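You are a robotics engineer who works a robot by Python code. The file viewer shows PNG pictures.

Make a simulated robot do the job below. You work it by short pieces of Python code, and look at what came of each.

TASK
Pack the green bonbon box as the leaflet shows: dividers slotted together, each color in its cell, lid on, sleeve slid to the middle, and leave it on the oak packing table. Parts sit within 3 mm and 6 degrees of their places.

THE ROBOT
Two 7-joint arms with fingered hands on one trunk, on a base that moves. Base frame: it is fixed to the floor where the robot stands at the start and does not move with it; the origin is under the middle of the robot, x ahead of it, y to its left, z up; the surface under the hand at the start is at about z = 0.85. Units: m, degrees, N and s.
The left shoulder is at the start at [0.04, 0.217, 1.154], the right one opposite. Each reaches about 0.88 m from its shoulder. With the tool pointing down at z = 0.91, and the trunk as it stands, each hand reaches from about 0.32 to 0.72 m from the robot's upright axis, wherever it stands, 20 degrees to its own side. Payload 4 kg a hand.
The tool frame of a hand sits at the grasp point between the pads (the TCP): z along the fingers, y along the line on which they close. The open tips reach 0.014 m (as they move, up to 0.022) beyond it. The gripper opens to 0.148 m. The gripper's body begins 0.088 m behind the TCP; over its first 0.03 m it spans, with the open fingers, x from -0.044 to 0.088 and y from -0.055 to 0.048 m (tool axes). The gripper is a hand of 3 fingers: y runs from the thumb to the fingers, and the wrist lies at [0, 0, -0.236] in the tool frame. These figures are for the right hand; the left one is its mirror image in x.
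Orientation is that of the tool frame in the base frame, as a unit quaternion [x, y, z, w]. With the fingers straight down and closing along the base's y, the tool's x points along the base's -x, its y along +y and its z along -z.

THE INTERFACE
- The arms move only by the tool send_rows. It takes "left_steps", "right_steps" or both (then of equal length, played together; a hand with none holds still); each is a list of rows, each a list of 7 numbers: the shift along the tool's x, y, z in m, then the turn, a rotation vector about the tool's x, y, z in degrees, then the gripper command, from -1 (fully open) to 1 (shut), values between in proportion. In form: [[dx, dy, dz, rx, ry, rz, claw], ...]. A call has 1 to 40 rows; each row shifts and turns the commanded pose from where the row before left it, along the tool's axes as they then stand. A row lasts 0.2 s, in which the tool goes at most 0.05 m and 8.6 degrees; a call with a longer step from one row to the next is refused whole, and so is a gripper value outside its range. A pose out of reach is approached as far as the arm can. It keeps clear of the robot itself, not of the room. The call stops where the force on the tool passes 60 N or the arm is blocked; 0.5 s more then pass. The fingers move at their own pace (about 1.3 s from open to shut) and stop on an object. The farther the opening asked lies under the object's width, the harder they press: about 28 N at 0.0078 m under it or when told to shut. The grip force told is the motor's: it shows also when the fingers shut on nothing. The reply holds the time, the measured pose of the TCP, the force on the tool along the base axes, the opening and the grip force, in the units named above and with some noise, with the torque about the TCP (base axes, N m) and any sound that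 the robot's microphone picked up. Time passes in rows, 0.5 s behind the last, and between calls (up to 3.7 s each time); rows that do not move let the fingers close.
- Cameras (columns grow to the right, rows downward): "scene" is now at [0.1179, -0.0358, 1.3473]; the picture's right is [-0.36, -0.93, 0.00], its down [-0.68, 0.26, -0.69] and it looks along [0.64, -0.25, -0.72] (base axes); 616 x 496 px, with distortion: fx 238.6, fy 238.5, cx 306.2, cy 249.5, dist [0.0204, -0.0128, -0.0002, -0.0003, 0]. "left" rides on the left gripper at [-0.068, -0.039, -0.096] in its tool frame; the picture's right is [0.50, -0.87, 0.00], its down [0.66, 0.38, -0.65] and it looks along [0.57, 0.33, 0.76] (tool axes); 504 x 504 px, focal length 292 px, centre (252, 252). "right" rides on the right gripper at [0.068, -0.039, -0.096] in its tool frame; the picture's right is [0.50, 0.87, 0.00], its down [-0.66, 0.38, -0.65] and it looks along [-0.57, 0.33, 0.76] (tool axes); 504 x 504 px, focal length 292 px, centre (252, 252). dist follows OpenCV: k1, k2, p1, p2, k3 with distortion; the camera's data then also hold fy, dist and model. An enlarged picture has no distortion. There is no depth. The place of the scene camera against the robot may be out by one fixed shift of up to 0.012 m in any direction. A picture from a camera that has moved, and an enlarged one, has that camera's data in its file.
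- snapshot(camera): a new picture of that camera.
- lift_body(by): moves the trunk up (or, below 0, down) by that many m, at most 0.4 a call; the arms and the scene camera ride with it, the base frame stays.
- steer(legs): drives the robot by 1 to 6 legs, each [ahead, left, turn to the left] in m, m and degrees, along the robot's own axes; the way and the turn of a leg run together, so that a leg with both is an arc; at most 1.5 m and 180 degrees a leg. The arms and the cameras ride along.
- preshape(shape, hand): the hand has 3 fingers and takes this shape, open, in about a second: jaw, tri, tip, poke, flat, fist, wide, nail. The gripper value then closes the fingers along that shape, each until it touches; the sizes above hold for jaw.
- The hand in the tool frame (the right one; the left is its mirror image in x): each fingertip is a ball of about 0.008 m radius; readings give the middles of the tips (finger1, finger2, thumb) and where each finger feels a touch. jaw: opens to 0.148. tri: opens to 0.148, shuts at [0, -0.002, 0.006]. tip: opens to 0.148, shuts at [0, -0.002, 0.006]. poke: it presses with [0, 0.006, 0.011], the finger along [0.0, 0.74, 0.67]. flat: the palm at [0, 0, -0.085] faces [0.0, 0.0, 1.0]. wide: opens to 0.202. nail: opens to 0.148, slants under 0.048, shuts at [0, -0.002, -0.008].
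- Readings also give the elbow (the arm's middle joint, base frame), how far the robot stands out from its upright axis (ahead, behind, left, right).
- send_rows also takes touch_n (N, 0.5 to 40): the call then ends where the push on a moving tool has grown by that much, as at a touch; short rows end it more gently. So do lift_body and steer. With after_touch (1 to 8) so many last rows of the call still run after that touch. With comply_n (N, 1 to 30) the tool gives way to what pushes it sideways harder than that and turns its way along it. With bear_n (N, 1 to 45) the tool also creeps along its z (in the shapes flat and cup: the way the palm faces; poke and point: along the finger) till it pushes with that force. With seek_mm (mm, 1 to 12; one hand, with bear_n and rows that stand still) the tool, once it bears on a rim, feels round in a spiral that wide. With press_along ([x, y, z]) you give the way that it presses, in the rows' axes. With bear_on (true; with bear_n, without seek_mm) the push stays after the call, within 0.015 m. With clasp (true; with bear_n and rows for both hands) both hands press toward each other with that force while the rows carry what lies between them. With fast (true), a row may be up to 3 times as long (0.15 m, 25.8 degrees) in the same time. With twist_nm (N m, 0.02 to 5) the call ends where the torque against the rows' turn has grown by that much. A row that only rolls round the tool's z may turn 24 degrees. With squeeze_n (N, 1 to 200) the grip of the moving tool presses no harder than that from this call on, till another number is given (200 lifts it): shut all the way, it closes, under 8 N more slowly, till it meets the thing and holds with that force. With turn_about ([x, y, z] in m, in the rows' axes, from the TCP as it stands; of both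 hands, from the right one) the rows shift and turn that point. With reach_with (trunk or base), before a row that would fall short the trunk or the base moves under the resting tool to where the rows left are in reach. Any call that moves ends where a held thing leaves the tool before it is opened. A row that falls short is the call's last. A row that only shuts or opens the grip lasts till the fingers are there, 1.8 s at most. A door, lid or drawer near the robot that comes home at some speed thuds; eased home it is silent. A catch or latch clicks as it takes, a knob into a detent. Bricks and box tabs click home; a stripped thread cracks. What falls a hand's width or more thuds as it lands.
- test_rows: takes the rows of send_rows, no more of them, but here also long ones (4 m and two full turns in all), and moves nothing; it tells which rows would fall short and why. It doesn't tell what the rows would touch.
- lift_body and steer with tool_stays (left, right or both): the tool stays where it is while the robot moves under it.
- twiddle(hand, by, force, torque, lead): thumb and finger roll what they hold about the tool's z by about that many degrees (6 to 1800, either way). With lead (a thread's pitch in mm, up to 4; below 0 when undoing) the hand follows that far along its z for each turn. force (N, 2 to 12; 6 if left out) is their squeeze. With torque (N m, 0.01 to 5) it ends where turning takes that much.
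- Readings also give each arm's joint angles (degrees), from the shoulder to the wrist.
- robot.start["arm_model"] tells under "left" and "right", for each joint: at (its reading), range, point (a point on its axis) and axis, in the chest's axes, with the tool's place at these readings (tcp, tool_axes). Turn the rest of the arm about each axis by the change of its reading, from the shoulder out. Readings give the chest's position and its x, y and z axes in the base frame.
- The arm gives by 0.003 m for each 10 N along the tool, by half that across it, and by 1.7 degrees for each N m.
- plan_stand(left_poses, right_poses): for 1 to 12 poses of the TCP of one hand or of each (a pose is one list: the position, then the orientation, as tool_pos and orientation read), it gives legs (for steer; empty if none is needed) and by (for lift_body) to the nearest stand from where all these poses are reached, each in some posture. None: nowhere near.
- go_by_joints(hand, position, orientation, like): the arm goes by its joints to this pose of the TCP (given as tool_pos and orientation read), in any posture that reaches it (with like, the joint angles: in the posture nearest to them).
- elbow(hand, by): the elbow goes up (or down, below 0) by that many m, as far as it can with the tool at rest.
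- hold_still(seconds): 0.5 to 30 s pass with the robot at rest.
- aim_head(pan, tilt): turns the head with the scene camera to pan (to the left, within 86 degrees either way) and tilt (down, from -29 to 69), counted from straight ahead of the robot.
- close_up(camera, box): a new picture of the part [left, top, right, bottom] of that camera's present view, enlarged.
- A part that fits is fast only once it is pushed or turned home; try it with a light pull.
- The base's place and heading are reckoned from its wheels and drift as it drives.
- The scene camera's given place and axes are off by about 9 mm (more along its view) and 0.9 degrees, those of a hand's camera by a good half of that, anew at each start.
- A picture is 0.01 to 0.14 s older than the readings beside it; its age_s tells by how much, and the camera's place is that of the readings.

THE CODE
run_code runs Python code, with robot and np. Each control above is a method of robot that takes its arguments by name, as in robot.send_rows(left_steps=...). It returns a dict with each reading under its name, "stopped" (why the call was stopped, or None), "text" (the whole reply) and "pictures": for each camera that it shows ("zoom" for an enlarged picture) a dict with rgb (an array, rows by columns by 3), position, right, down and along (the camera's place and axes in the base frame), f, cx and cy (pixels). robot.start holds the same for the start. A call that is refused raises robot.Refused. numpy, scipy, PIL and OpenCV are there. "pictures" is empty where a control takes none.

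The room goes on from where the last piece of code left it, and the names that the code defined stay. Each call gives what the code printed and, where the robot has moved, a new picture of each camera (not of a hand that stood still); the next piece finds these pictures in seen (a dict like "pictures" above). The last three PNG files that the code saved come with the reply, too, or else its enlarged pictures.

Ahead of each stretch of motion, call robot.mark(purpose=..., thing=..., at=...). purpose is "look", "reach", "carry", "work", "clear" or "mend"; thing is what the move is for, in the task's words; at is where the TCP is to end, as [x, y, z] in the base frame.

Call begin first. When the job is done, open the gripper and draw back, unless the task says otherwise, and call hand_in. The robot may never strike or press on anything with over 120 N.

Request:
begin()

```text
The code runs in /workdir/runs/start0.
t: 0.0
left_tool_pos: [0.5346, 0.0369, 1.1181]
left_orientation: [0.0, 1.0, 0.0, -0.001]
left_wrist_force: [0.6, -0.7, 0.1]
left_moment: [0.0, 0.0, -0.01]
left_opening: 0.148
left_gripper_force: 0.2
left_shape: jaw
left_fingertips: [[-0.0708, 0.0411, 0.0054], [0.0707, 0.0411, 0.006], [-0.0001, -0.0817, 0.0055]]
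left_joint angles: [116.9, 11.6, -98.1, 71.9, -104.3, 118.0, -70.0]
left_elbow: [0.3647, 0.2613, 1.3178]
right_tool_pos: [0.4292, -0.4477, 1.1435]
right_orientation: [0.0, 1.0, 0.0, 0.0]
right_wrist_force: [0.4, 0.0, 0.0]
right_moment: [0.01, -0.01, 0.02]
right_opening: 0.148
right_gripper_force: 0.1
right_shape: jaw
right_fingertips: [[0.0714, 0.0416, 0.0071], [-0.0708, 0.041, 0.006], [0.0002, -0.0816, 0.0069]]
right_joint angles: [110.1, -9.1, 74.5, 90.0, 17.2, 137.6, -49.0]
right_elbow: [0.379, -0.1871, 1.2846]
trunk travel left (down, up): [-0.325, 0.181]
robot x, y, heading: [0.0005, -0.001, 0.2]
stands out: [0.63, 0.276, 0.331, 0.539]
chest position: [0.0063, -0.0005, 1.1546]
chest axes: [[1.0, 0.0, -0.005], [0.0, 1.0, 0.0007], [0.005, -0.0007, 1.0]]
head pan, tilt: [-20.9, 46.1]
at 0 s; pictures: scene, right, left
```

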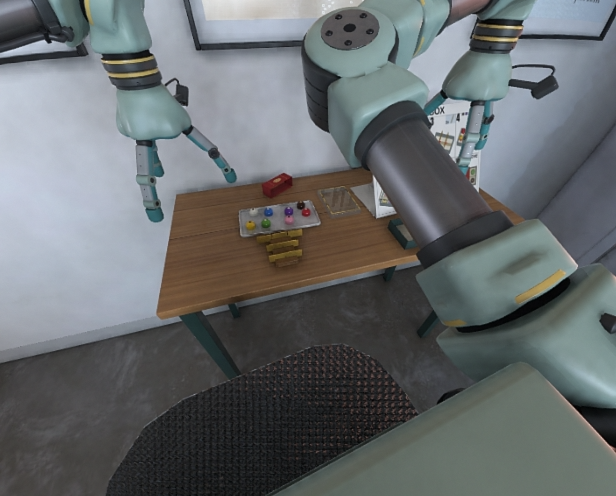

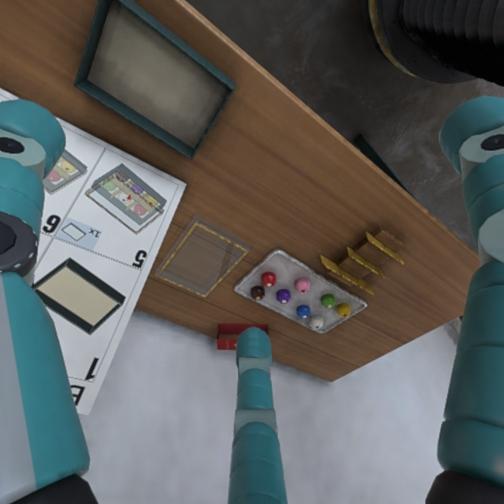

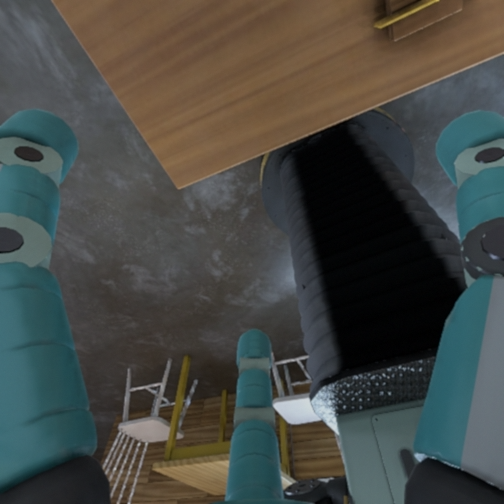

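```python
import numpy as np, cv2
from PIL import Image
print(robot.start.keys())
for k,p in robot.start['pictures'].items():
    print(k,{a:(b if a!='rgb' else b.shape) for a,b in p.items()})
print(robot.start['arm_model'])
r=robot.close_up(camera='scene',box=[220,150,420,280])
print(r['text'])
r=robot.close_up(camera='right',box=[0,80,252,420])
r=robot.close_up(camera='right',box=[200,200,420,380])
```

```text
dict_keys(['stopped', 'text', 't', 'left_tool_pos', 'left_orientation', 'left_wrist_force', 'left_moment', 'left_opening', 'left_gripper_force', 'left_shape', 'left_fingertips', 'left_joint angles', 'left_elbow', 'right_tool_pos', 'right_orientation', 'right_wrist_force', 'right_moment', 'right_opening', 'right_gripper_force', 'right_shape', 'right_fingertips', 'right_joint angles', 'right_elbow', 'trunk travel left (down, up)', 'robot x, y, heading', 'stands out', 'chest position', 'chest axes', 'head pan, tilt', 'pictures', 'arm_model'])
scene {'position': array([ 0.1179, -0.0358,  1.3473]), 'right': array([-0.3571, -0.9341,  0.0011]), 'down': array([-0.6764,  0.2577, -0.6899]), 'along': array([ 0.6442, -0.2471, -0.7239]), 'f': 238.6, 'cx': 306.2, 'cy': 249.5, 'fy': 238.5, 'dist': array([ 0.0204, -0.0128, -0.0002, -0.0003,  0.    ]), 'model': 'radial', 'age_s': 0.05, 'rgb': (496, 616, 3)}
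right {'position': array([ 0.362 , -0.4862,  1.2395]), 'right': array([-0.4972,  0.8676,  0.001 ]), 'down': array([0.657 , 0.3758, 0.6536]), 'along': array([ 0.5668,  0.3256, -0.7568]), 'f': 292.4, 'cx': 252.0, 'cy': 252.0, 'age_s': 0.031, 'rgb': (504, 504, 3)}
left {'position': array([ 0.6025, -0.0033,  1.2132]), 'right': array([-4.990e-01, -8.665e-01,  1.000e-04]), 'down': array([-0.6552,  0.3774,  0.6545]), 'along': array([-0.5672,  0.3265, -0.7561]), 'f': 292.4, 'cx': 252.0, 'cy': 252.0, 'age_s': 0.022, 'rgb': (504, 504, 3)}
{'left': {'at': [116.87, 11.62, -98.09, 71.87, -104.25, 118.02, -70.04], 'range': [[-66.0, 170.0], [-23.0, 147.0], [-147.0, 147.0], [2.0, 144.0], [-164.0, 164.0], [-164.0, 164.0], [-172.0, 172.0]], 'point': [[0.0343, 0.1472, 0.0009], [0.0343, 0.2173, 0.0009], [0.1297, 0.2395, 0.0498], [0.3598, 0.2619, 0.1631], [0.427, 0.2004, 0.1857], [0.5216, 0.0381, 0.206], [0.5221, 0.0381, 0.151]], 'axis': [[0.0, -1.0, 0.0007], [-0.4565, 0.0006, 0.8897], [-0.8715, -0.2017, -0.447], [0.4267, 0.1372, -0.8939], [-0.5009, 0.8588, -0.1072], [0.2905, 0.8145, 0.5022], [-0.009, 0.0007, 1.0]], 'slides': [False, False, False, False, False, False, False], 'tcp': [0.5237, 0.038, -0.0297], 'tool_axes': [[-1.0, -0.0006, -0.009], [-0.0006, 1.0, -0.0007], [0.009, -0.0007, -1.0]]}, 'right': {'at': [110.06, -9.1, 74.47, 89.99, 17.23, 137.59, -49.01], 'range': [[-66.0, 170.0], [-23.0, 147.0], [-147.0, 147.0], [2.0, 144.0], [-164.0, 164.0], [-164.0, 164.0], [-172.0, 172.0]], 'point': [[0.0343, -0.1456, 0.0011], [0.0343, -0.2158, 0.0011], [0.1357, -0.1984, 0.0388], [0.3739, -0.1865, 0.1357], [0.4062, -0.2663, 0.1731], [0.4156, -0.4459, 0.2306], [0.4161, -0.446, 0.1756]], 'axis': [[0.0, -1.0, 0.0007], [0.3477, -0.0006, -0.9376], [0.9258, 0.1584, 0.3432], [0.3747, -0.2651, -0.8885],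 [0.05, -0.9511, 0.3048], [0.5724, -0.6542, -0.4943], [0.0092, -0.0009, -1.0]], 'slides': [False, False, False, False, False, False, False], 'tcp': [0.4178, -0.4462, -0.005], 'tool_axes': [[-1.0, 0.0004, -0.0092], [0.0004, 1.0, -0.0009], [0.0092, -0.0009, -1.0]]}}
3.09 times; it has an f, cx and cy of its own
at 0 s; pictures: 002_zoom.png, 003_zoom.png, 004_zoom.png
```

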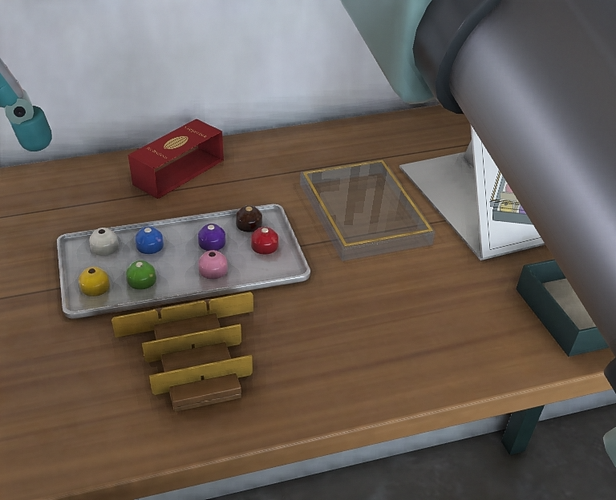

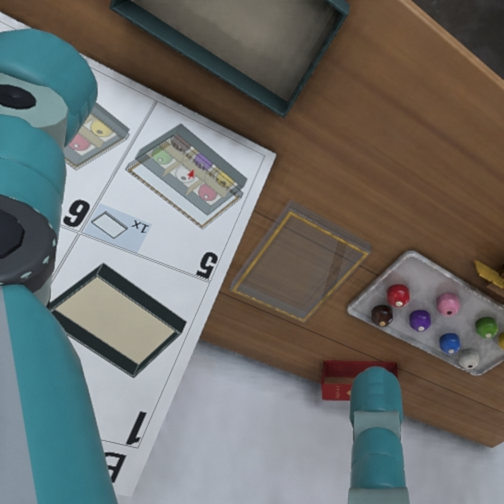

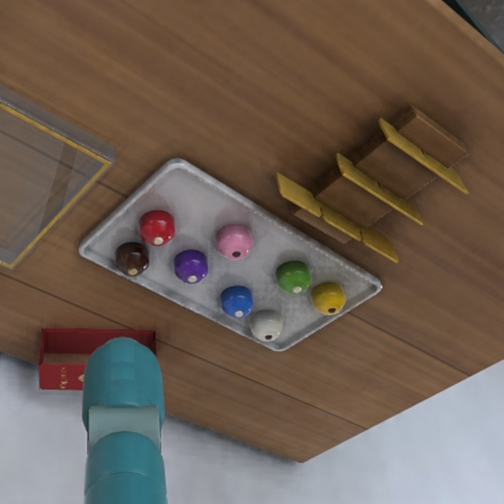

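```python
from scipy.spatial.transform import Rotation as R
def ray(p,u,v):
    fy=p.get('fy',p['f'])
    if 'dist' in p and p['dist'] is not None:
        K=np.array([[p['f'],0,p['cx']],[0,fy,p['cy']],[0,0,1]])
        x,y=cv2.undistortPoints(np.array([[[u,v]]],float),K,np.array(p['dist'],float))[0,0]
    else:
        x,y=(u-p['cx'])/p['f'],(v-p['cy'])/fy
    d=np.array(p['right'])*x+np.array(p['down'])*y+np.array(p['along'])
    return np.array(p['position'],float),d/np.linalg.norm(d)
def onz(p,u,v,z):
    o,d=ray(p,u,v); return o+d*(z-o[2])/d[2]
def tri(*obs):
    A=np.zeros((3,3));b=np.zeros(3);rs=[]
    for p,u,v in obs:
        o,d=ray(p,u,v);M=np.eye(3)-np.outer(d,d);A+=M;b+=M@o;rs.append((o,M))
    X=np.linalg.solve(A,b)
    return X,[round(float(np.linalg.norm(M@(X-o)))*1000,1) for o,M in rs]
def proj(p,X):
    X=np.atleast_2d(np.array(X,float))-p['position']
    x=X@p['right']/(X@p['along']);y=X@p['down']/(X@p['along'])
    if 'dist' in p and p['dist'] is not None:
        k1,k2,p1,p2,k3=p['dist'];r2=x*x+y*y;s=1+k1*r2+k2*r2*r2+k3*r2**3
        x,y=x*s+2*p1*x*y+p2*(r2+2*x*x),y*s+p1*(r2+2*y*y)+2*p2*x*y
    return np.stack([p['cx']+p['f']*x,p['cy']+p.get('fy',p['f'])*y],1)
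np.set_printoptions(precision=4,suppress=True,linewidth=160)
S0=robot.start['pictures']['scene'];R0=robot.start['pictures']['right'];L0=robot.start['pictures']['left']
zs=robot.close_up(camera='scene',box=[220,150,420,280])['pictures']['zoom']
zr=robot.close_up(camera='right',box=[200,200,420,380])['pictures']['zoom']
print(zs.keys(), zs['rgb'].shape)
pairs={'white':((104,231),(268,336)),'blue':((149,230),(238,314)),'purple':((211,227),(190,278)),'brown':((249,209),(131,271)),'red':((264,231),(158,241)),'pink':((213,255),(236,254)),'green':((141,265),(296,289)),'yellow':((92,271),(332,308))}
for k,(a,b) in pairs.items():
    print(k,tri((zs,*a),(zr,*b)))
print('table corner',tri((S0,158,315),(L0,179,188)))
print('far left corner',tri((S0,176,194),(R0,332,381)))
```

```text
dict_keys(['position', 'right', 'down', 'along', 'f', 'cx', 'cy', 'age_s', 'rgb']) (500, 616, 3)
white (array([ 0.7543, -0.1028,  0.8778]), [6.6, 6.6])
blue (array([ 0.7408, -0.147 ,  0.8774]), [6.1, 6.1])
purple (array([ 0.724 , -0.2098,  0.8752]), [7.1, 7.1])
brown (array([ 0.7409, -0.2582,  0.875 ]), [6.8, 6.8])
red (array([ 0.6968, -0.259 ,  0.8765]), [6.8, 6.8])
pink (array([ 0.6766, -0.1966,  0.8779]), [6.5, 6.5])
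green (array([ 0.6871, -0.1251,  0.878 ]), [6.3, 6.3])
yellow (array([ 0.6941, -0.0783,  0.8773]), [7.5, 7.5])
table corner (array([0.4837, 0.1792, 0.8562]), [0.2, 0.2])
far left corner (array([0.9827, 0.1381, 0.8463]), [8.4, 8.4])
at 0 s; pictures: 005_zoom.png, 006_zoom.png
```

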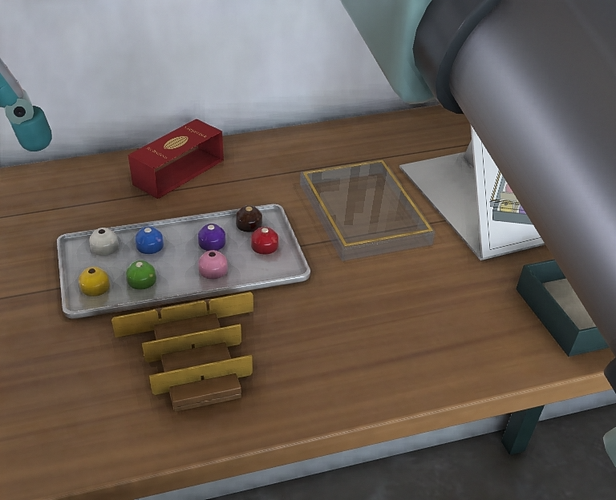

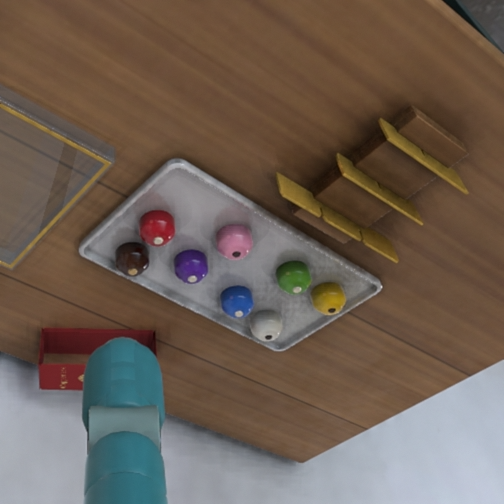

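```python
for n,(u,v) in {'box1':(112,-8),'box2':(236,88),'box3':(193,157),'box4':(76,86)}.items(): print(n,onz(R0,u,v,0.88))
for n,(u,v) in {'lid1':(197,219),'lid2':(249,248),'lid3':(205,296),'lid4':(158,276)}.items(): print(n,onz(R0,u,v,0.87))
print('leaflet bl',onz(R0,186,184,0.85), onz(S0,376,218,0.85))
for n,(u,v) in {'sl1':(218,324),'sl2':(268,325)}.items(): print(n,onz(R0,u,v,0.85))
for n,(u,v) in {'t1':(158,315),'t2':(176,194),'t3':(420,258),'t4':(524,219)}.items(): print(n,onz(S0,u,v,0.85))
a=robot.close_up(camera='right',box=[70,150,190,270])
b=robot.close_up(camera='scene',box=[410,90,510,210])
c=robot.close_up(camera='scene',box=[245,215,325,279])
```

```text
box1 [ 0.4213 -0.6001  0.88  ]
box2 [ 0.4342 -0.4646  0.88  ]
box3 [ 0.5302 -0.4757  0.88  ]
box4 [ 0.5191 -0.6168  0.88  ]
lid1 [ 0.6227 -0.4328  0.87  ]
lid2 [ 0.6336 -0.3359  0.87  ]
lid3 [ 0.7803 -0.35    0.87  ]
lid4 [ 0.772  -0.4455  0.87  ]
leaflet bl [ 0.5875 -0.468   0.85  ] [ 0.6124 -0.4712  0.85  ]
sl1 [ 0.8759 -0.2789  0.85  ]
sl2 [ 0.8237 -0.1798  0.85  ]
t1 [0.4883 0.1817 0.85  ]
t2 [0.9931 0.1402 0.85  ]
t3 [ 0.4174 -0.4892  0.85  ]
t4 [ 0.4359 -0.9172  0.85  ]
at 0 s; pictures: 007_zoom.png, 008_zoom.png, 009_zoom.png
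```

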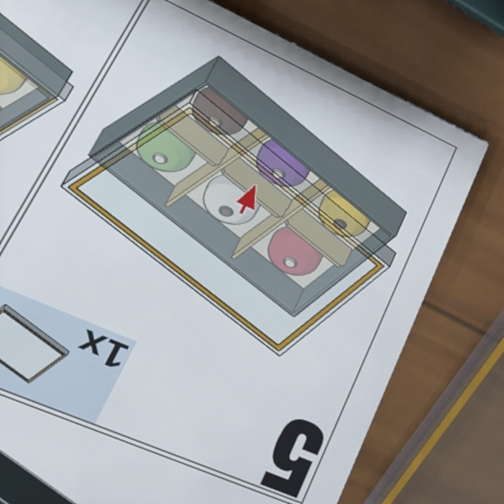

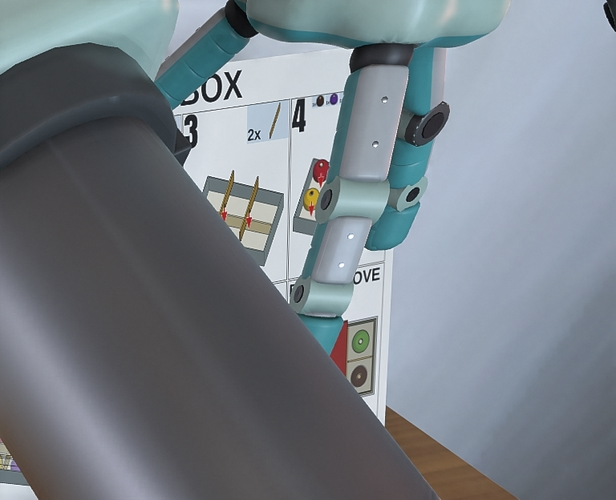

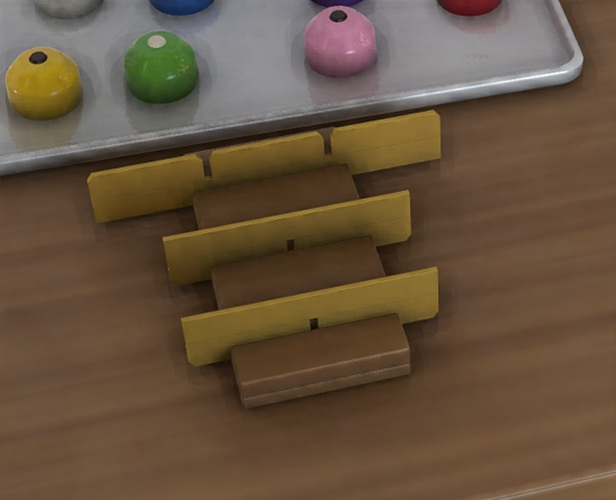

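```python
for uv in [(335,345),(280,350),(200,395),(130,445),(400,385)]:
    print(uv,[onz(S0,*uv,z) for z in (1.05,0.95,0.85)])
for uv in [(315,392),(380,368),(435,358),(340,420)]:
    o,d=ray(L0,*uv); print(uv,[o+d*(x-o[0])/d[0] for x in (0.2,0.15,0.1)])
def Rdown(yaw):
    # yaw: direction (deg) of tool y in base frame
    a=np.radians(yaw);y=np.array([np.cos(a),np.sin(a),0]);z=np.array([0,0,-1.]);return np.stack([np.cross(y,z),y,z],1)
def pose(p,M): return list(map(float,p))+list(map(float,R.from_matrix(M).as_quat()))
P=[pose([0.62,-0.15,0.87],Rdown(0)),pose([0.755,-0.10,0.87],Rdown(0)),pose([0.694,-0.078,0.87],Rdown(0)),pose([0.476,-0.54,0.87],Rdown(0)),pose([0.476,-0.54,0.87],Rdown(90)),pose([0.70,-0.39,0.87],Rdown(0)),pose([0.755,-0.10,0.97],Rdown(0))]
print(robot.plan_stand(right_poses=P)['text'])
print(robot.plan_stand(left_poses=P)['text'])
print(robot.plan_stand(right_poses=P+[pose([0.87,-0.22,0.88],Rdown(0))])['text'])
print(robot.plan_stand(right_poses=P,left_poses=[pose([0.87,-0.22,0.88],Rdown(0)),pose([0.49,-0.42,0.88],Rdown(-90))])['text'])
```

```text
(335, 345) [array([ 0.2164, -0.1122,  1.05  ]), array([ 0.2496, -0.1379,  0.95  ]), array([ 0.2827, -0.1635,  0.85  ])]
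(280, 350) [array([ 0.235 , -0.0466,  1.05  ]), array([ 0.2743, -0.0502,  0.95  ]), array([ 0.3137, -0.0538,  0.85  ])]
(200, 395) [array([0.22  , 0.0479, 1.05  ]), array([0.2543, 0.076 , 0.95  ]), array([0.2887, 0.1042, 0.85  ])]
(130, 445) [array([0.1999, 0.1139, 1.05  ]), array([0.2275, 0.1643, 0.95  ]), array([0.2551, 0.2147, 0.85  ])]
(400, 385) [array([ 0.1507, -0.1604,  1.05  ]), array([ 0.1617, -0.2024,  0.95  ]), array([ 0.1727, -0.2443,  0.85  ])]
(315, 392) [array([0.2   , 0.1272, 1.0329]), array([0.15  , 0.1434, 1.0105]), array([0.1   , 0.1596, 0.9881])]
(380, 368) [array([0.2   , 0.034 , 1.0221]), array([0.15  , 0.0386, 0.9984]), array([0.1   , 0.0433, 0.9746])]
(435, 358) [array([ 0.2   , -0.0318,  1.0263]), array([ 0.15  , -0.0353,  1.003 ]), array([ 0.1   , -0.0388,  0.9798])]
(340, 420) [array([0.2   , 0.1007, 1.0734]), array([0.15  , 0.1136, 1.056 ]), array([0.1   , 0.1265, 1.0386])]
legs: [[0.225, 0.0, 0.0]]
by: 0.0
legs: [[0.15, -0.375, 0.0], [0.0, 0.0, -15.0]]
by: 0.0
legs: [[0.225, -0.075, 0.0], [0.0, 0.0, 30.0]]
by: -0.1
legs: None
by: None
at 0 s; pictures: scene
```

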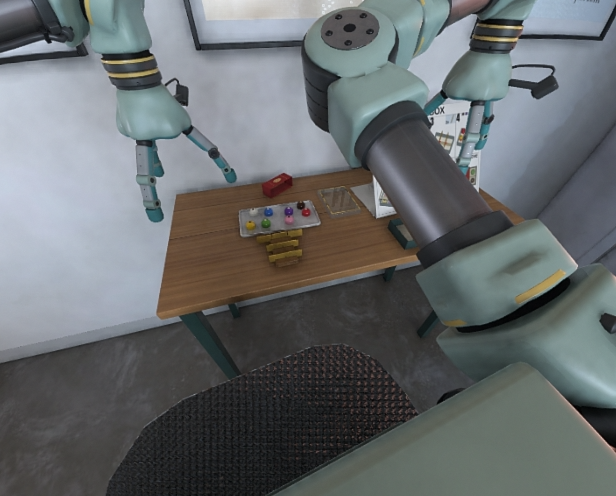

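```python
from scipy.optimize import least_squares
AM=robot.start['arm_model']
def fk(h,q):
    m=AM[h];Rm=np.eye(3);t=np.zeros(3);pts=[]
    for i in range(7):
        a=np.array(m['axis'][i]);a=a/np.linalg.norm(a);p=np.array(m['point'][i])
        pts.append(Rm@p+t)
        Ri=R.from_rotvec(a*np.radians(q[i]-m['at'][i])).as_matrix()
        t=t+Rm@(p-Ri@p);Rm=Rm@Ri
    return Rm@np.array(m['tcp'])+t,Rm@np.array(m['tool_axes']).T,np.array(pts)
CH=np.array([0.0063,-0.0005,1.1546])
def ik(h,p,M,q0,w=1e-4,ch=CH):
    rg=np.array(AM[h]['range'])
    def f(q):
        a,B,_=fk(h,q);return np.r_[(a+ch-p)*10,R.from_matrix(B@M.T).as_rotvec(),w*(q-q0)*0.1]
    s=least_squares(f,np.clip(q0,rg[:,0]+3.1,rg[:,1]-3.1),bounds=(rg[:,0]+3,rg[:,1]-3))
    return s.x,np.linalg.norm(s.fun[:6]),fk(h,s.x)[2][3]+ch
def torel(p,st):
    a=np.radians(st[2]);d=np.array(p,float)-[st[0],st[1],0];return np.array([d[0]*np.cos(a)+d[1]*np.sin(a),-d[0]*np.sin(a)+d[1]*np.cos(a),d[2]])
ST=(0.14,-0.38,-18)
rng=np.random.default_rng(0)
def explore(h,p,psi,n=40):
    rg=np.array(AM[h]['range']);out=[]
    for i in range(n):
        q,e,el=ik(h,torel(p,ST),Rdown(psi-ST[2]),rng.uniform(rg[:,0],rg[:,1]))
        if e<2e-3: out.append((q,el))
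    out.sort(key=lambda a:a[1][2])
    print(h,p,psi,torel(p,ST))
    for q,el in out: print('  ',q.round(0),el.round(2))
explore('right',[0.42,-0.82,1.04],130,30)
explore('left',[0.476,-0.54,0.88],-6,30)
print('leaflet top-left',onz(R0,88,414,1.1),onz(R0,88,414,1.05),onz(R0,88,414,1.0))
print('leaflet top-right',[onz(S0,482.5,97.5,z) for z in (1.2,1.15,1.1,1.05)], 'bottom right',onz(S0,473,196,0.85))
print('curtain',[onz(S0,*uv,0) for uv in [(540,300),(600,262),(0,360),(150,325)]])
```

```text
right [0.42, -0.82, 1.04] 130 [ 0.4023 -0.3319  1.04  ]
   [  81.   60.  -54.  116. -152.  161.   17.] [ 0.24 -0.52  1.14]
   [  86.   62.  -61.  116. -142.  151.   26.] [ 0.24 -0.53  1.16]
   [  88.   62.  -63.  116.  161. -148.  -32.] [ 0.24 -0.53  1.16]
   [ -63.  116.   78.  116.  147. -119.  -56.] [ 0.21 -0.53  1.24]
   [ -44.  120.   53.  116. -100.  102.   48.] [ 0.2  -0.52  1.29]
   [-42. 121.  49. 116. -98.  99.  49.] [ 0.19 -0.52  1.3 ]
   [ 139.   58. -133.  116.  -97.   98.   49.] [ 0.19 -0.51  1.3 ]
   [-35. 125.  39. 116. -92.  91.  49.] [ 0.19 -0.5   1.33]
   [ 146.   54. -144.  116.  -90.   89.   49.] [ 0.19 -0.5   1.34]
   [-32. 128.  33. 116. 142. -87. -80.] [ 0.19 -0.49  1.34]
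   [-30. 130.  29. 116. -85.  83.  49.] [ 0.18 -0.49  1.36]
   [ 138.  -20.  131.  116. -109.  -69.  163.] [ 0.29 -0.11  1.41]
   [ 138.  -20.  131.  116. -109.  -69.  163.] [ 0.29 -0.11  1.41]
   [ 138.  -20.  131.  116. -109.  -69.  163.] [ 0.29 -0.11  1.41]
   [138. -20. 131. 116.  33.  69. -55.] [ 0.29 -0.11  1.41]
   [138. -20. 131. 116.  33.  69. -55.] [ 0.29 -0.11  1.41]
   [138. -20. 131. 116.  33.  69. -55.] [ 0.29 -0.11  1.41]
   [138. -20. 131. 116.  33.  69. -55.] [ 0.29 -0.11  1.41]
   [-23. 144.  10. 116. -65.  64.  43.] [ 0.18 -0.43  1.42]
left [0.476, -0.54, 0.88] -6 [ 0.369  -0.0483  0.88  ]
   [  75.    6.  -82.  110.  123. -126.  158.] [0.4  0.23 1.07]
   [  84.    7.  -91.  110.  119. -110.  151.] [0.4  0.23 1.12]
   [  89.    6.  -97.  110.  118. -101.  147.] [0.41 0.23 1.15]
   [  97.    5. -105.  110.  117.  -88.  142.] [0.41 0.22 1.19]
   [  97.    5. -106.  110.  117.  -87.  142.] [0.4  0.22 1.19]
   [ 103.    2. -113.  110.  118.  -77.  137.] [0.4  0.2  1.23]
   [ 104.    2. -113.  110.  118.  -76.  137.] [0.4  0.2  1.23]
   [ 112.   -2. -123.  110.  -93.   61.  -83.] [0.38 0.18 1.28]
   [ 113.   -3. -123.  110.  -92.   60.  -83.] [0.38 0.18 1.28]
   [ 114.   -3. -125.  110.  -90.   58.  -83.] [0.38 0.17 1.29]
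   [ 116.   -5. -127.  110.  122.  -55.  126.] [0.37 0.16 1.3 ]
   [ 116.   -5. -127.  110.  -87.   55.  -83.] [0.37 0.16 1.3 ]
   [ 128.  -17. -142.  110.  141.  -32.  101.] [0.32 0.09 1.35]
   [ 130.  -19. -144.  110.  -48.   29. -100.] [0.31 0.08 1.36]
leaflet top-left [ 0.7889 -0.4695  1.1   ] [ 0.942  -0.4636  1.05  ] [ 1.095  -0.4576  1.    ]
leaflet top-right [array([ 0.5337, -0.5981,  1.2   ]), array([ 0.6749, -0.789 ,  1.15  ]), array([ 0.8161, -0.9799,  1.1   ]), array([ 0.9572, -1.1708,  1.05  ])] bottom right [ 0.5954 -0.8681  0.85  ]
curtain [array([ 0.3573, -1.7464,  0.    ]), array([ 0.4179, -2.4917,  0.    ]), array([1.1336, 1.3525, 0.    ]), array([1.0675, 0.595 , 0.    ])]
at 0 s; pictures: none, as the robot has not moved
```

```python
qR=np.array(robot.start['right_joint angles']);qL=np.array(robot.start['left_joint angles'])
for tgt in ([86,62,-61,116,-142,151,26],[139,58,-133,116,-97,98,49],[100,30,-30,116,-70,100,0],[110,-5,40,116,-10,100,-50]):
    q,e,el=ik('right',torel([0.42,-0.82,1.04],ST),Rdown(148),np.array(tgt,float),w=3e-3);q,e,el=ik('right',torel([0.42,-0.82,1.04],ST),Rdown(148),q)
    print(q.round(0),round(e,4),el)
    for s in (0.25,0.5,0.75):
        p,M,pts=fk('right',qR+(q-qR)*s);print('    ',p+CH,M[:,2],pts[3]+CH)
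for psi in (-6,174):
  for p in ([0.61,-0.15,1.0],[0.61,-0.15,0.87],[0.755,-0.1,0.87],[0.476,-0.54,0.88]):
    q,e,el=ik('left',torel(p,ST),Rdown(psi-ST[2]),np.array([100,50,-100,100,-100,100,-100 if psi<0 else 50.]),w=3e-3);q,e,el=ik('left',torel(p,ST),Rdown(psi-ST[2]),q);print(psi,p,q.round(0),round(e,4),el)
z9=robot.close_up(camera='scene',box=[245,215,325,279])['pictures']['zoom']
for n,a,b in [('long',(88,175),(438,112)),('s1',(163,238),(409,192)),('s2',(181,318),(437,268))]:
    A,B=onz(z9,*a,0.875),onz(z9,*b,0.875);d=B-A;print(n,A,B,(A+B)/2,np.linalg.norm(d),np.degrees(np.arctan2(d[1],d[0])))
zsl=robot.close_up(camera='scene',box=[250,162,304,206])['pictures']['zoom']
zsl2=robot.close_up(camera='right',box=[205,300,285,380])['pictures']['zoom']
zl=robot.close_up(camera='scene',box=[305,173,375,229])['pictures']['zoom']
```

```text
[  86.   62.  -61.  116. -142.  151.   26.] 0.0 [ 0.2379 -0.5251  1.1583]
     [ 0.1645 -0.4677  1.2733] [-0.5798  0.0078 -0.8148] [ 0.3819 -0.29    1.267 ]
     [ 0.1363 -0.2775  1.3488] [-0.5859  0.4998 -0.6379] [ 0.3587 -0.381   1.2331]
     [ 0.3085 -0.1928  1.2454] [-0.1368  0.5627 -0.8153] [ 0.3118 -0.4598  1.1942]
[ 140.   58. -133.  116.  -97.   98.   49.] 0.0 [ 0.1928 -0.5146  1.3047]
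     [ 0.0933 -0.4495  1.3768] [-0.5044 -0.2832 -0.8158] [ 0.3466 -0.2765  1.3482]
     [ 0.0444 -0.1569  1.4046] [-0.5921  0.2549 -0.7645] [ 0.3023 -0.3542  1.3721]
     [ 0.2934 -0.098   1.2606] [-0.1145  0.3913 -0.9132] [ 0.2542 -0.4348  1.358 ]
[  99.   64.  -78.  116. -127.  135.   36.] 0.0 [ 0.2249 -0.531   1.1919]
     [ 0.1476 -0.47    1.2985] [-0.5605 -0.064  -0.8257] [ 0.3744 -0.2917  1.2869]
     [ 0.1116 -0.2564  1.3703] [-0.5929  0.4399 -0.6746] [ 0.3471 -0.3832  1.2677]
     [ 0.3012 -0.1711  1.2568] [-0.1375  0.5261 -0.8393] [ 0.2994 -0.4636  1.2343]
[  92.  -20.   70.  112.    7.  161. -134.] 0.2004 [ 0.3927 -0.1179  1.1812]
     [ 0.4196 -0.4184  1.1211] [-0.0113  0.0529 -0.9986] [ 0.3877 -0.1695  1.2636]
     [ 0.4147 -0.3916  1.0934] [-0.0212  0.098  -0.995 ] [ 0.3923 -0.1522  1.2362]
     [ 0.4091 -0.3667  1.0665] [-0.0215  0.1339 -0.9908] [ 0.394  -0.135   1.2086]
-6 [0.61, -0.15, 1.0] [ 119.   71. -109.  121. -115.  113. -156.] 0.0 [0.1715 0.5535 1.2167]
-6 [0.61, -0.15, 0.87] [ 101.   72. -114.  123. -122.   92. -145.] 0.0 [0.182  0.5545 1.1705]
-6 [0.755, -0.1, 0.87] [ 116.   55. -144.   85.  -90.   71. -169.] 0.0094 [0.2533 0.5049 1.233 ]
-6 [0.476, -0.54, 0.88] [  94.    5. -102.  110. -118.   93.  -92.] 0.0 [0.4065 0.2222 1.1749]
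174 [0.61, -0.15, 1.0] [ 116.   71. -106.  121. -116.  115.   23.] 0.0 [0.1723 0.554  1.2122]
174 [0.61, -0.15, 0.87] [  98.   72. -110.  123. -123.   93.   35.] 0.0 [0.1809 0.5551 1.1651]
174 [0.755, -0.1, 0.87] [  98.   62. -112.   85. -111.   90.    7.] 0.0 [0.236  0.5263 1.1716]
174 [0.476, -0.54, 0.88] [  91.    6.  -99.  110. -122.   98.   86.] 0.0 [0.4069 0.2253 1.1584]
long [ 0.6346 -0.0809  0.875 ] [ 0.6213 -0.2151  0.875 ] [ 0.628 -0.148  0.875] 0.13487099726428767 -95.65560755490553
s1 [ 0.5925 -0.0988  0.875 ] [ 0.5834 -0.1897  0.875 ] [ 0.5879 -0.1443  0.875 ] 0.09136328073933997 -95.70613072165553
s2 [ 0.5523 -0.0949  0.875 ] [ 0.5432 -0.186   0.875 ] [ 0.5478 -0.1405  0.875 ] 0.09149520338325187 -95.70434587236471
at 0 s; pictures: 016_zoom.png, 017_zoom.png, 018_zoom.png
```

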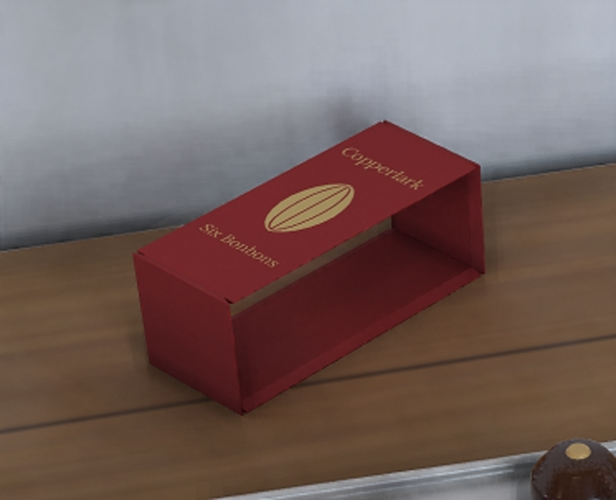

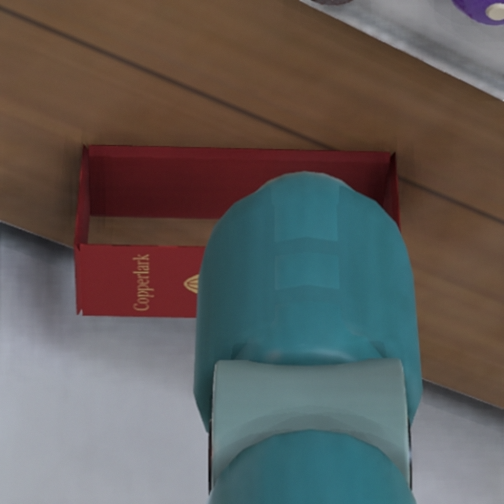

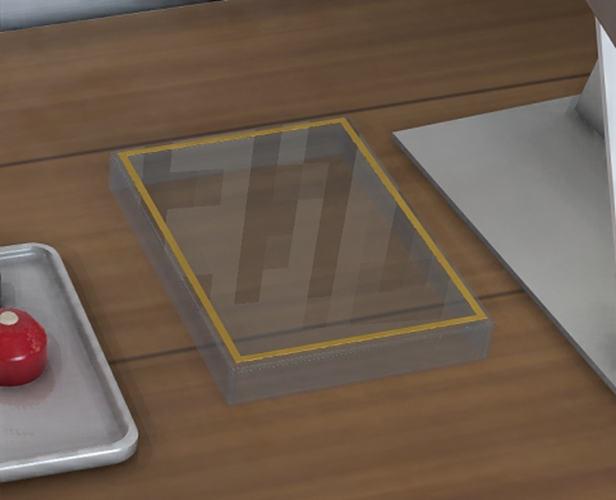

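```python
from scipy.spatial.transform import Slerp
last=dict(robot.start)
def upd(r):
    global last
    for k,v in r.items():
        if k not in('pictures',): last[k]=v
    return r
def cur(h): return np.array(last[h+'_tool_pos'],float),R.from_quat(last[h+'_orientation']).as_matrix()
def claw(op): return float(np.clip(1-op/0.074,-1,1))
CL={'left':-1.,'right':-1.}
def poses2rows(p0,M0,ps,Ms,cs):
    rows=[];p,M=p0,M0
    for a,B,c in zip(ps,Ms,cs):
        rows.append([*map(float,M.T@(a-p)),*map(float,R.from_matrix(M.T@B).as_rotvec(degrees=True)),float(c)]);p,M=a,B
    return rows
def mkpath(p0,M0,way,M1=None,c0=None,c1=None,n=None,v=0.04,w=7.5,blend=0.04,rot=(0,1),cl=(0,1),ease=True):
    # way: list of points; corners rounded; turn and grip change run along the way
    P=[np.array(p0,float)]+[np.array(a,float) for a in way];pts=[P[0]]
    for i in range(1,len(P)-1):
        a,b,c=P[i-1],P[i],P[i+1];la,lb=np.linalg.norm(b-a),np.linalg.norm(c-b)
        s=b+(a-b)/max(la,1e-9)*min(blend,la*0.5);e=b+(c-b)/max(lb,1e-9)*min(blend,lb*0.5)
        for t in np.linspace(0,1,12): pts.append((1-t)**2*s+2*t*(1-t)*b+t*t*e)
    pts.append(P[-1]);pts=np.array(pts);L=np.r_[0,np.cumsum(np.linalg.norm(np.diff(pts,axis=0),axis=1)+1e-12)]
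    if M1 is None: M1=M0
    rv=R.from_matrix(M0.T@M1).as_rotvec();ang=np.degrees(np.linalg.norm(rv))
    def prof(n):
        k=np.ones(n)
        if ease and n>=4:
            m=min(3,n//3) or 1
            for i in range(m): k[i]=k[-1-i]=(i+1)/(m+1)
        return np.cumsum(k)/k.sum()
    def build(n):
        s=prof(n);ps=[np.array([np.interp(t*L[-1],L,pts[:,j]) for j in range(3)]) for t in s]
        Ms=[M0@R.from_rotvec(rv*np.clip((t-rot[0])/(rot[1]-rot[0]),0,1)).as_matrix() for t in s]
        cs=[c0+(c1-c0)*np.clip((t-cl[0])/(cl[1]-cl[0]),0,1) for t in s]
        return poses2rows(P[0],M0,ps,Ms,cs)
    if n: return build(n)
    for n in range(1,200):
        rows=build(n);A=np.array(rows)
        if np.linalg.norm(A[:,:3],axis=1).max()<=v and np.linalg.norm(A[:,3:6],axis=1).max()<=w: return rows
def rowsto(h,way,M1=None,op=None,**k):
    p0,M0=cur(h);c1=CL[h] if op is None else claw(op)
    return mkpath(p0,M0,way,M1,CL[h],c1,**k)
def brief(r,hs=('left','right')):
    print('t',r.get('t'),'stopped',r['stopped'])
    for h in hs:
        if h+'_tool_pos' in r:
            M=R.from_quat(r[h+'_orientation']).as_matrix()
            print(h,r[h+'_tool_pos'],'psi %.2f'%np.degrees(np.arctan2(M[1,1],M[0,1])),'z',M[:,2],'F',r[h+'_wrist_force'],'M',r[h+'_moment'],'op',r[h+'_opening'],'gf',r[h+'_gripper_force'],'q',r[h+'_joint angles'],'el',r[h+'_elbow'])
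    known=('t:','left_','right_','trunk travel','robot x','stands out','chest','head pan')
    for l in r['text'].split('\n'):
        if not l.startswith(known) or 'touch' in l: print('  |',l)
def send(left=None,right=None,quiet=False,**k):
    a={}
    if left is not None: a['left_steps']=left
    if right is not None: a['right_steps']=right
    r=upd(robot.send_rows(**a,**k))
    if left is not None: CL['left']=left[-1][6]
    if right is not None: CL['right']=right[-1][6]
    if not quiet: brief(r,[h for h in('left','right') if h+'_steps' in a])
    return r
pl=torel([0.60,-0.15,1.02],ST);pr=torel([0.42,-0.82,1.04],ST)
rl=rowsto('left',[pl],Rdown(192),op=0.06);n=len(rl);rr=rowsto('right',[pr],Rdown(148),n=n)
print(n,pl,pr)
t=robot.test_rows(left_steps=rl,right_steps=rr);print(t['text']);print(t.keys())
```

```text
17 [0.3664 0.3609 1.02  ] [ 0.4023 -0.3319  1.04  ]
right hand would fall short: row 16 (row 16: joint 2, 6 at its end (1 is at the shoulder); short by 0.007 m and 2.0 degrees; another posture of the arm reaches the last pose; with reach_with the robot looks for a place from which the rows are in reach)
left fingertips at the last pose, as now bent (base frame): [[0.31, 0.422, 1.014], [0.34, 0.283, 1.014], [0.445, 0.378, 1.015]]
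right fingertips at the last pose, as now bent (base frame): [[0.328, -0.369, 1.035], [0.404, -0.249, 1.035], [0.47, -0.374, 1.035]]
dict_keys(['stopped', 'text', 'right hand would fall short', 'left fingertips at the last pose, as now bent (base frame)', 'right fingertips at the last pose, as now bent (base frame)', 'pictures'])
at 0 s; pictures: scene
```

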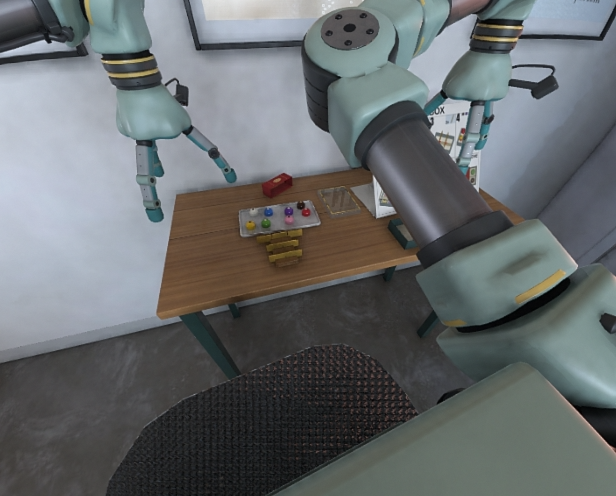

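```python
CAMT={'right':np.array([0.068,-0.039,-0.096]),'left':np.array([-0.068,-0.039,-0.096])}
CAMA={'right':np.array([[0.5,0.866,0],[-0.655,0.378,-0.654],[-0.567,0.327,0.756]]),'left':np.array([[0.5,-0.866,0],[0.655,0.378,-0.654],[0.567,0.327,0.756]])}
boxrel=torel([0.476,-0.54,0.865],ST)
from scipy.optimize import minimize
p0=fk('right',qR)[0]+CH
def info(q):
    p,M,pts=fk('right',q);p=p+CH;c=p+M@CAMT['right'];d=CAMA['right']@(M.T@(boxrel-c));uv=252+292*d[:2]/d[2]
    dev=0
    for s in (0.2,0.35,0.5,0.65,0.8):
        x=fk('right',qR+(q-qR)*s)[0]+CH;u=p-p0;t=np.clip((x-p0)@u/(u@u),0,1);dev=max(dev,np.linalg.norm(x-p0-t*u))
    return p,M,pts[3]+CH,pts[5]+CH,uv,d[2],dev
def cost(q):
    p,M,el,wr,uv,dz,dev=info(q)
    sw=np.cross(wr-np.array([0.04,-0.217,1.155]),[0,0,1]);sw/=np.linalg.norm(sw);out=(el-np.array([0.04,-0.217,1.155]))@sw
    rg=np.array(AM['right']['range']);lim=np.maximum(0,np.maximum(rg[:,0]+15-q,q-rg[:,1]+15)).sum()
    return 300*np.sum((p-[0.40,-0.36,1.03])**2)+np.sum(((uv-[252,220])/120)**2)+600*max(0,dev-0.1)**2+300*max(0,0.14-out)**2+lim*0.1+np.sum(((q-qR)/200)**2)+(10 if dz<0.1 else 0)
res=[]
for i in range(10):
    q0=np.array([60,35,0,100,0,90,-50.])+rng.normal(0,30,7)
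    s=minimize(cost,q0,method='BFGS',options={'maxiter':60});res.append((s.fun,s.x))
res.sort(key=lambda a:a[0])
for f,q in res[:6]:
    p,M,el,wr,uv,dz,dev=info(q);print(round(f,2),q.round(0),p,'z',M[:,2],'el',el,'uv',uv.round(0),round(dz,2),round(dev,3))
```

```text
10.22 [ 20.  31.   7. 158. 149. 152. -35.] [ 0.426  -0.2937  1.004 ] z [ 0.8535  0.0061 -0.5212] el [ 0.1785 -0.4073  0.8751] uv [255. 426.] 0.33 0.148
10.79 [ 22.  24. -33.  83.  -5. 149. -29.] [ 0.4048 -0.3587  1.0259] z [-0.194  -0.5179  0.8332] el [ 0.1949 -0.3477  0.8504] uv [250. 210.] -0.23 0.116
10.8 [ 23.  23. -33.  83.  -5. 149. -26.] [ 0.4073 -0.3592  1.0279] z [-0.1988 -0.5271  0.8263] el [ 0.1984 -0.3461  0.8515] uv [259. 207.] -0.23 0.115
10.8 [ 22.  24. -33.  83.  -5. 148. -29.] [ 0.405  -0.3586  1.0257] z [-0.1881 -0.5188  0.834 ] el [ 0.1938 -0.3476  0.8498] uv [250. 209.] -0.23 0.116
10.82 [ 22.  24. -34.  83.  -6. 149. -30.] [ 0.4047 -0.3584  1.0249] z [-0.1902 -0.52    0.8328] el [ 0.1946 -0.3483  0.8505] uv [247. 209.] -0.22 0.116
11.13 [ 18.  22. -28.  86.   6. 132. -16.] [ 0.4138 -0.3612  1.0267] z [-0.0996 -0.5238  0.8461] el [ 0.1766 -0.3379  0.8379] uv [266. 198.] -0.23 0.122
at 0 s; pictures: none, as the robot has not moved
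```

```python
robot.mark(purpose='look',thing='leaflet',at=list(map(float,pr)))
try:
    r=upd(robot.go_by_joints(hand='right',position=list(map(float,pr)),orientation=list(map(float,R.from_matrix(Rdown(148)).as_quat())),like=[86,62,-61,116,-142,151,26]))
    brief(r)
except robot.Refused as e: print('refused',e)
```

```text
t 10.2 stopped None
left [0.5342, 0.0365, 1.1179] psi 90.00 z [-0.002  0.002 -1.   ] F [1.3, 0.2, 0.4] M [-0.02, 0.0, -0.03] op 0.148 gf 0.1 q [117.0, 11.6, -98.2, 71.6, -104.2, 118.2, -70.4] el [0.3685, 0.26, 1.3132]
right [0.4029, -0.3324, 1.0404] psi 148.05 z [-0.0019  0.0035 -1.    ] F [0.0, 0.1, 0.0] M [-0.01, 0.0, -0.01] op 0.148 gf 0.1 q [92.5, 62.9, -67.9, 116.8, -134.4, 144.0, 31.4] el [0.2276, -0.5294, 1.1748]
at 10 s; pictures: scene, right
```

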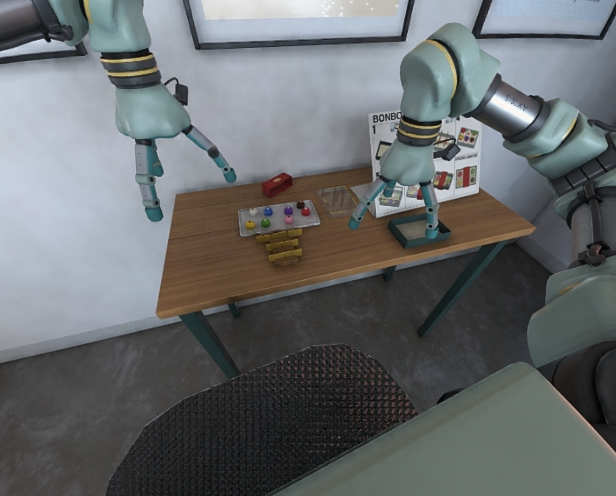

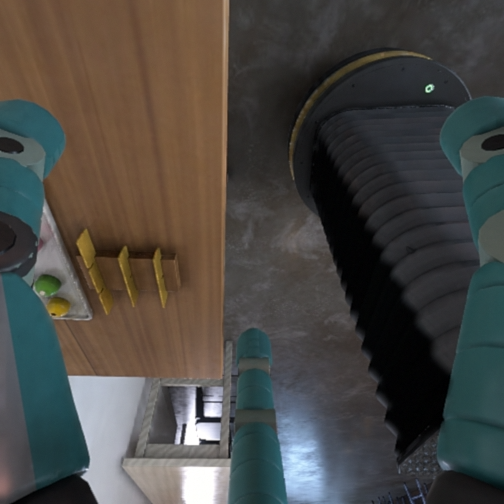

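```python
S1,R1=seen['scene'],seen['right'];POSE_R1=cur('right')
def zoom(cam,box): return robot.close_up(camera=cam,box=[float(b) for b in box])['pictures']['zoom']
zb1=zoom('scene',[378,198,468,258]); zl1=zoom('scene',[410,105,500,215]); zr1=zoom('right',[35,205,185,335])
```

```text
at 10 s; pictures: 023_zoom.png, 024_zoom.png, 025_zoom.png
```

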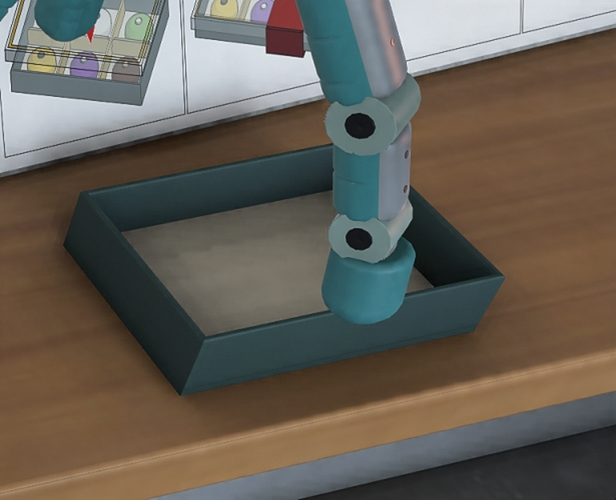

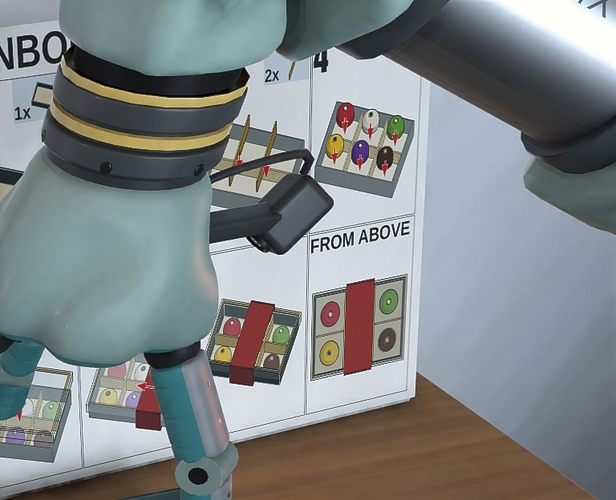

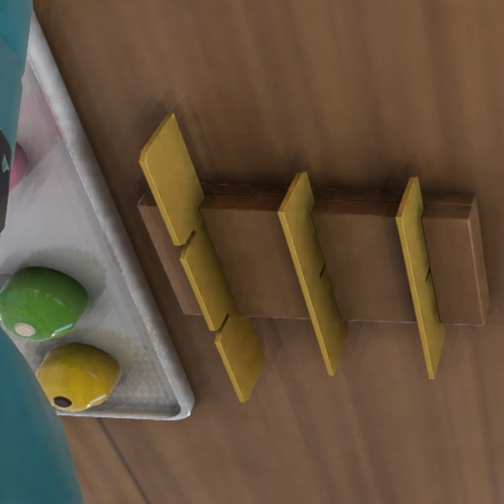

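```python
robot.mark(purpose='reach',thing='long divider',at=[0.60,-0.15,1.02])
rl=rowsto('left',[pl],Rdown(192),op=0.06)
r=send(left=rl)
L1=r['pictures'].get('left');
r=upd(robot.steer(legs=[[0.1985,-0.3548,-18.0]]));brief(r);print(r['robot x, y, heading'],r['chest position'],r['chest axes'],r['head pan, tilt'])
```

```text
t 14.8 stopped None
left [0.3646, 0.3612, 1.0207] psi -168.07 z [ 0.0041  0.0018 -1.    ] F [-0.3, 0.1, -0.4] M [0.01, 0.01, -0.03] op 0.0582 gf 0.1 q [112.7, 72.7, -95.3, 123.3, -118.8, 123.9, 20.3] el [0.1658, 0.5577, 1.2037]
  | left joints allow a turn about the tool's z of: [190.0, -170.0]
t 17.5 stopped None
left [0.5941, -0.1455, 1.0211] psi 173.84 z [-0.0003 -0.0056 -1.    ] F [0.8, 1.0, 0.1] M [-0.03, -0.02, 0.02] op 0.0583 gf 0.0 q [112.8, 72.7, -95.3, 123.2, -118.7, 124.2, 20.1] el [0.4693, 0.0983, 1.2063]
right [0.4143, -0.8139, 1.0414] psi 129.88 z [ 0.  0. -1.] F [0.4, 0.9, -0.1] M [-0.03, -0.03, 0.0] op 0.148 gf 0.0 q [92.5, 62.9, -67.9, 116.7, -134.4, 143.9, 31.3] el [0.1925, -0.9524, 1.1749]
[0.1378, -0.3794, -18.4] [0.1391, -0.3766, 1.1516] [[0.9498, -0.3129, -0.0024], [0.3129, 0.9498, -0.002], [0.0029, 0.0012, 1.0]] [-20.9, 46.1]
at 17 s; pictures: scene, right, left
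```

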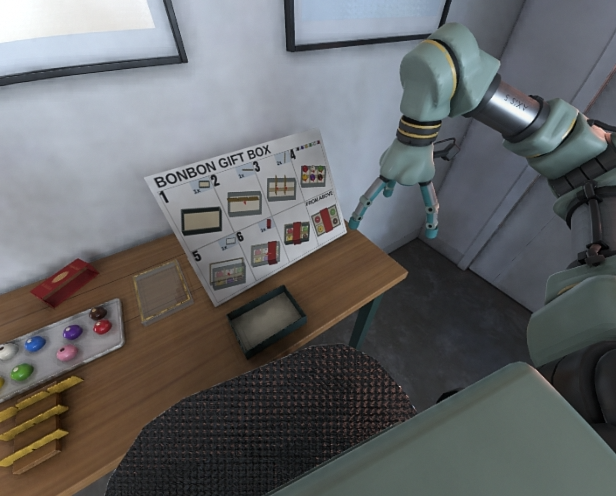

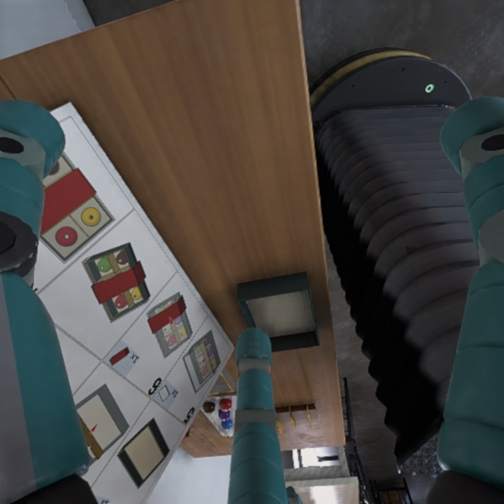

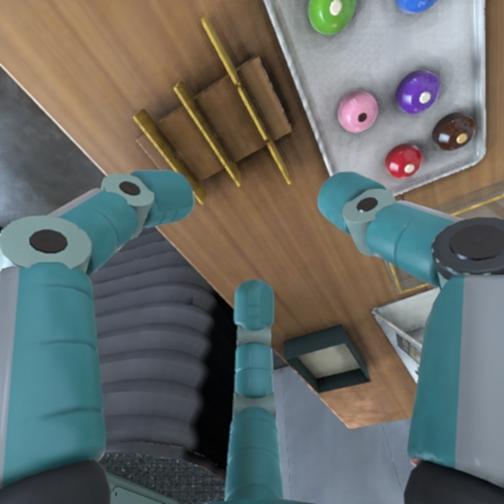

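```python
S2,R2,L2=seen['scene'],seen['right'],seen['left']
a=zoom('scene',[140,120,360,310]);b=zoom('scene',[215,150,345,235]);c=zoom('scene',[200,200,350,305])
```

```text
at 17 s; pictures: 029_zoom.png, 030_zoom.png, 031_zoom.png
```

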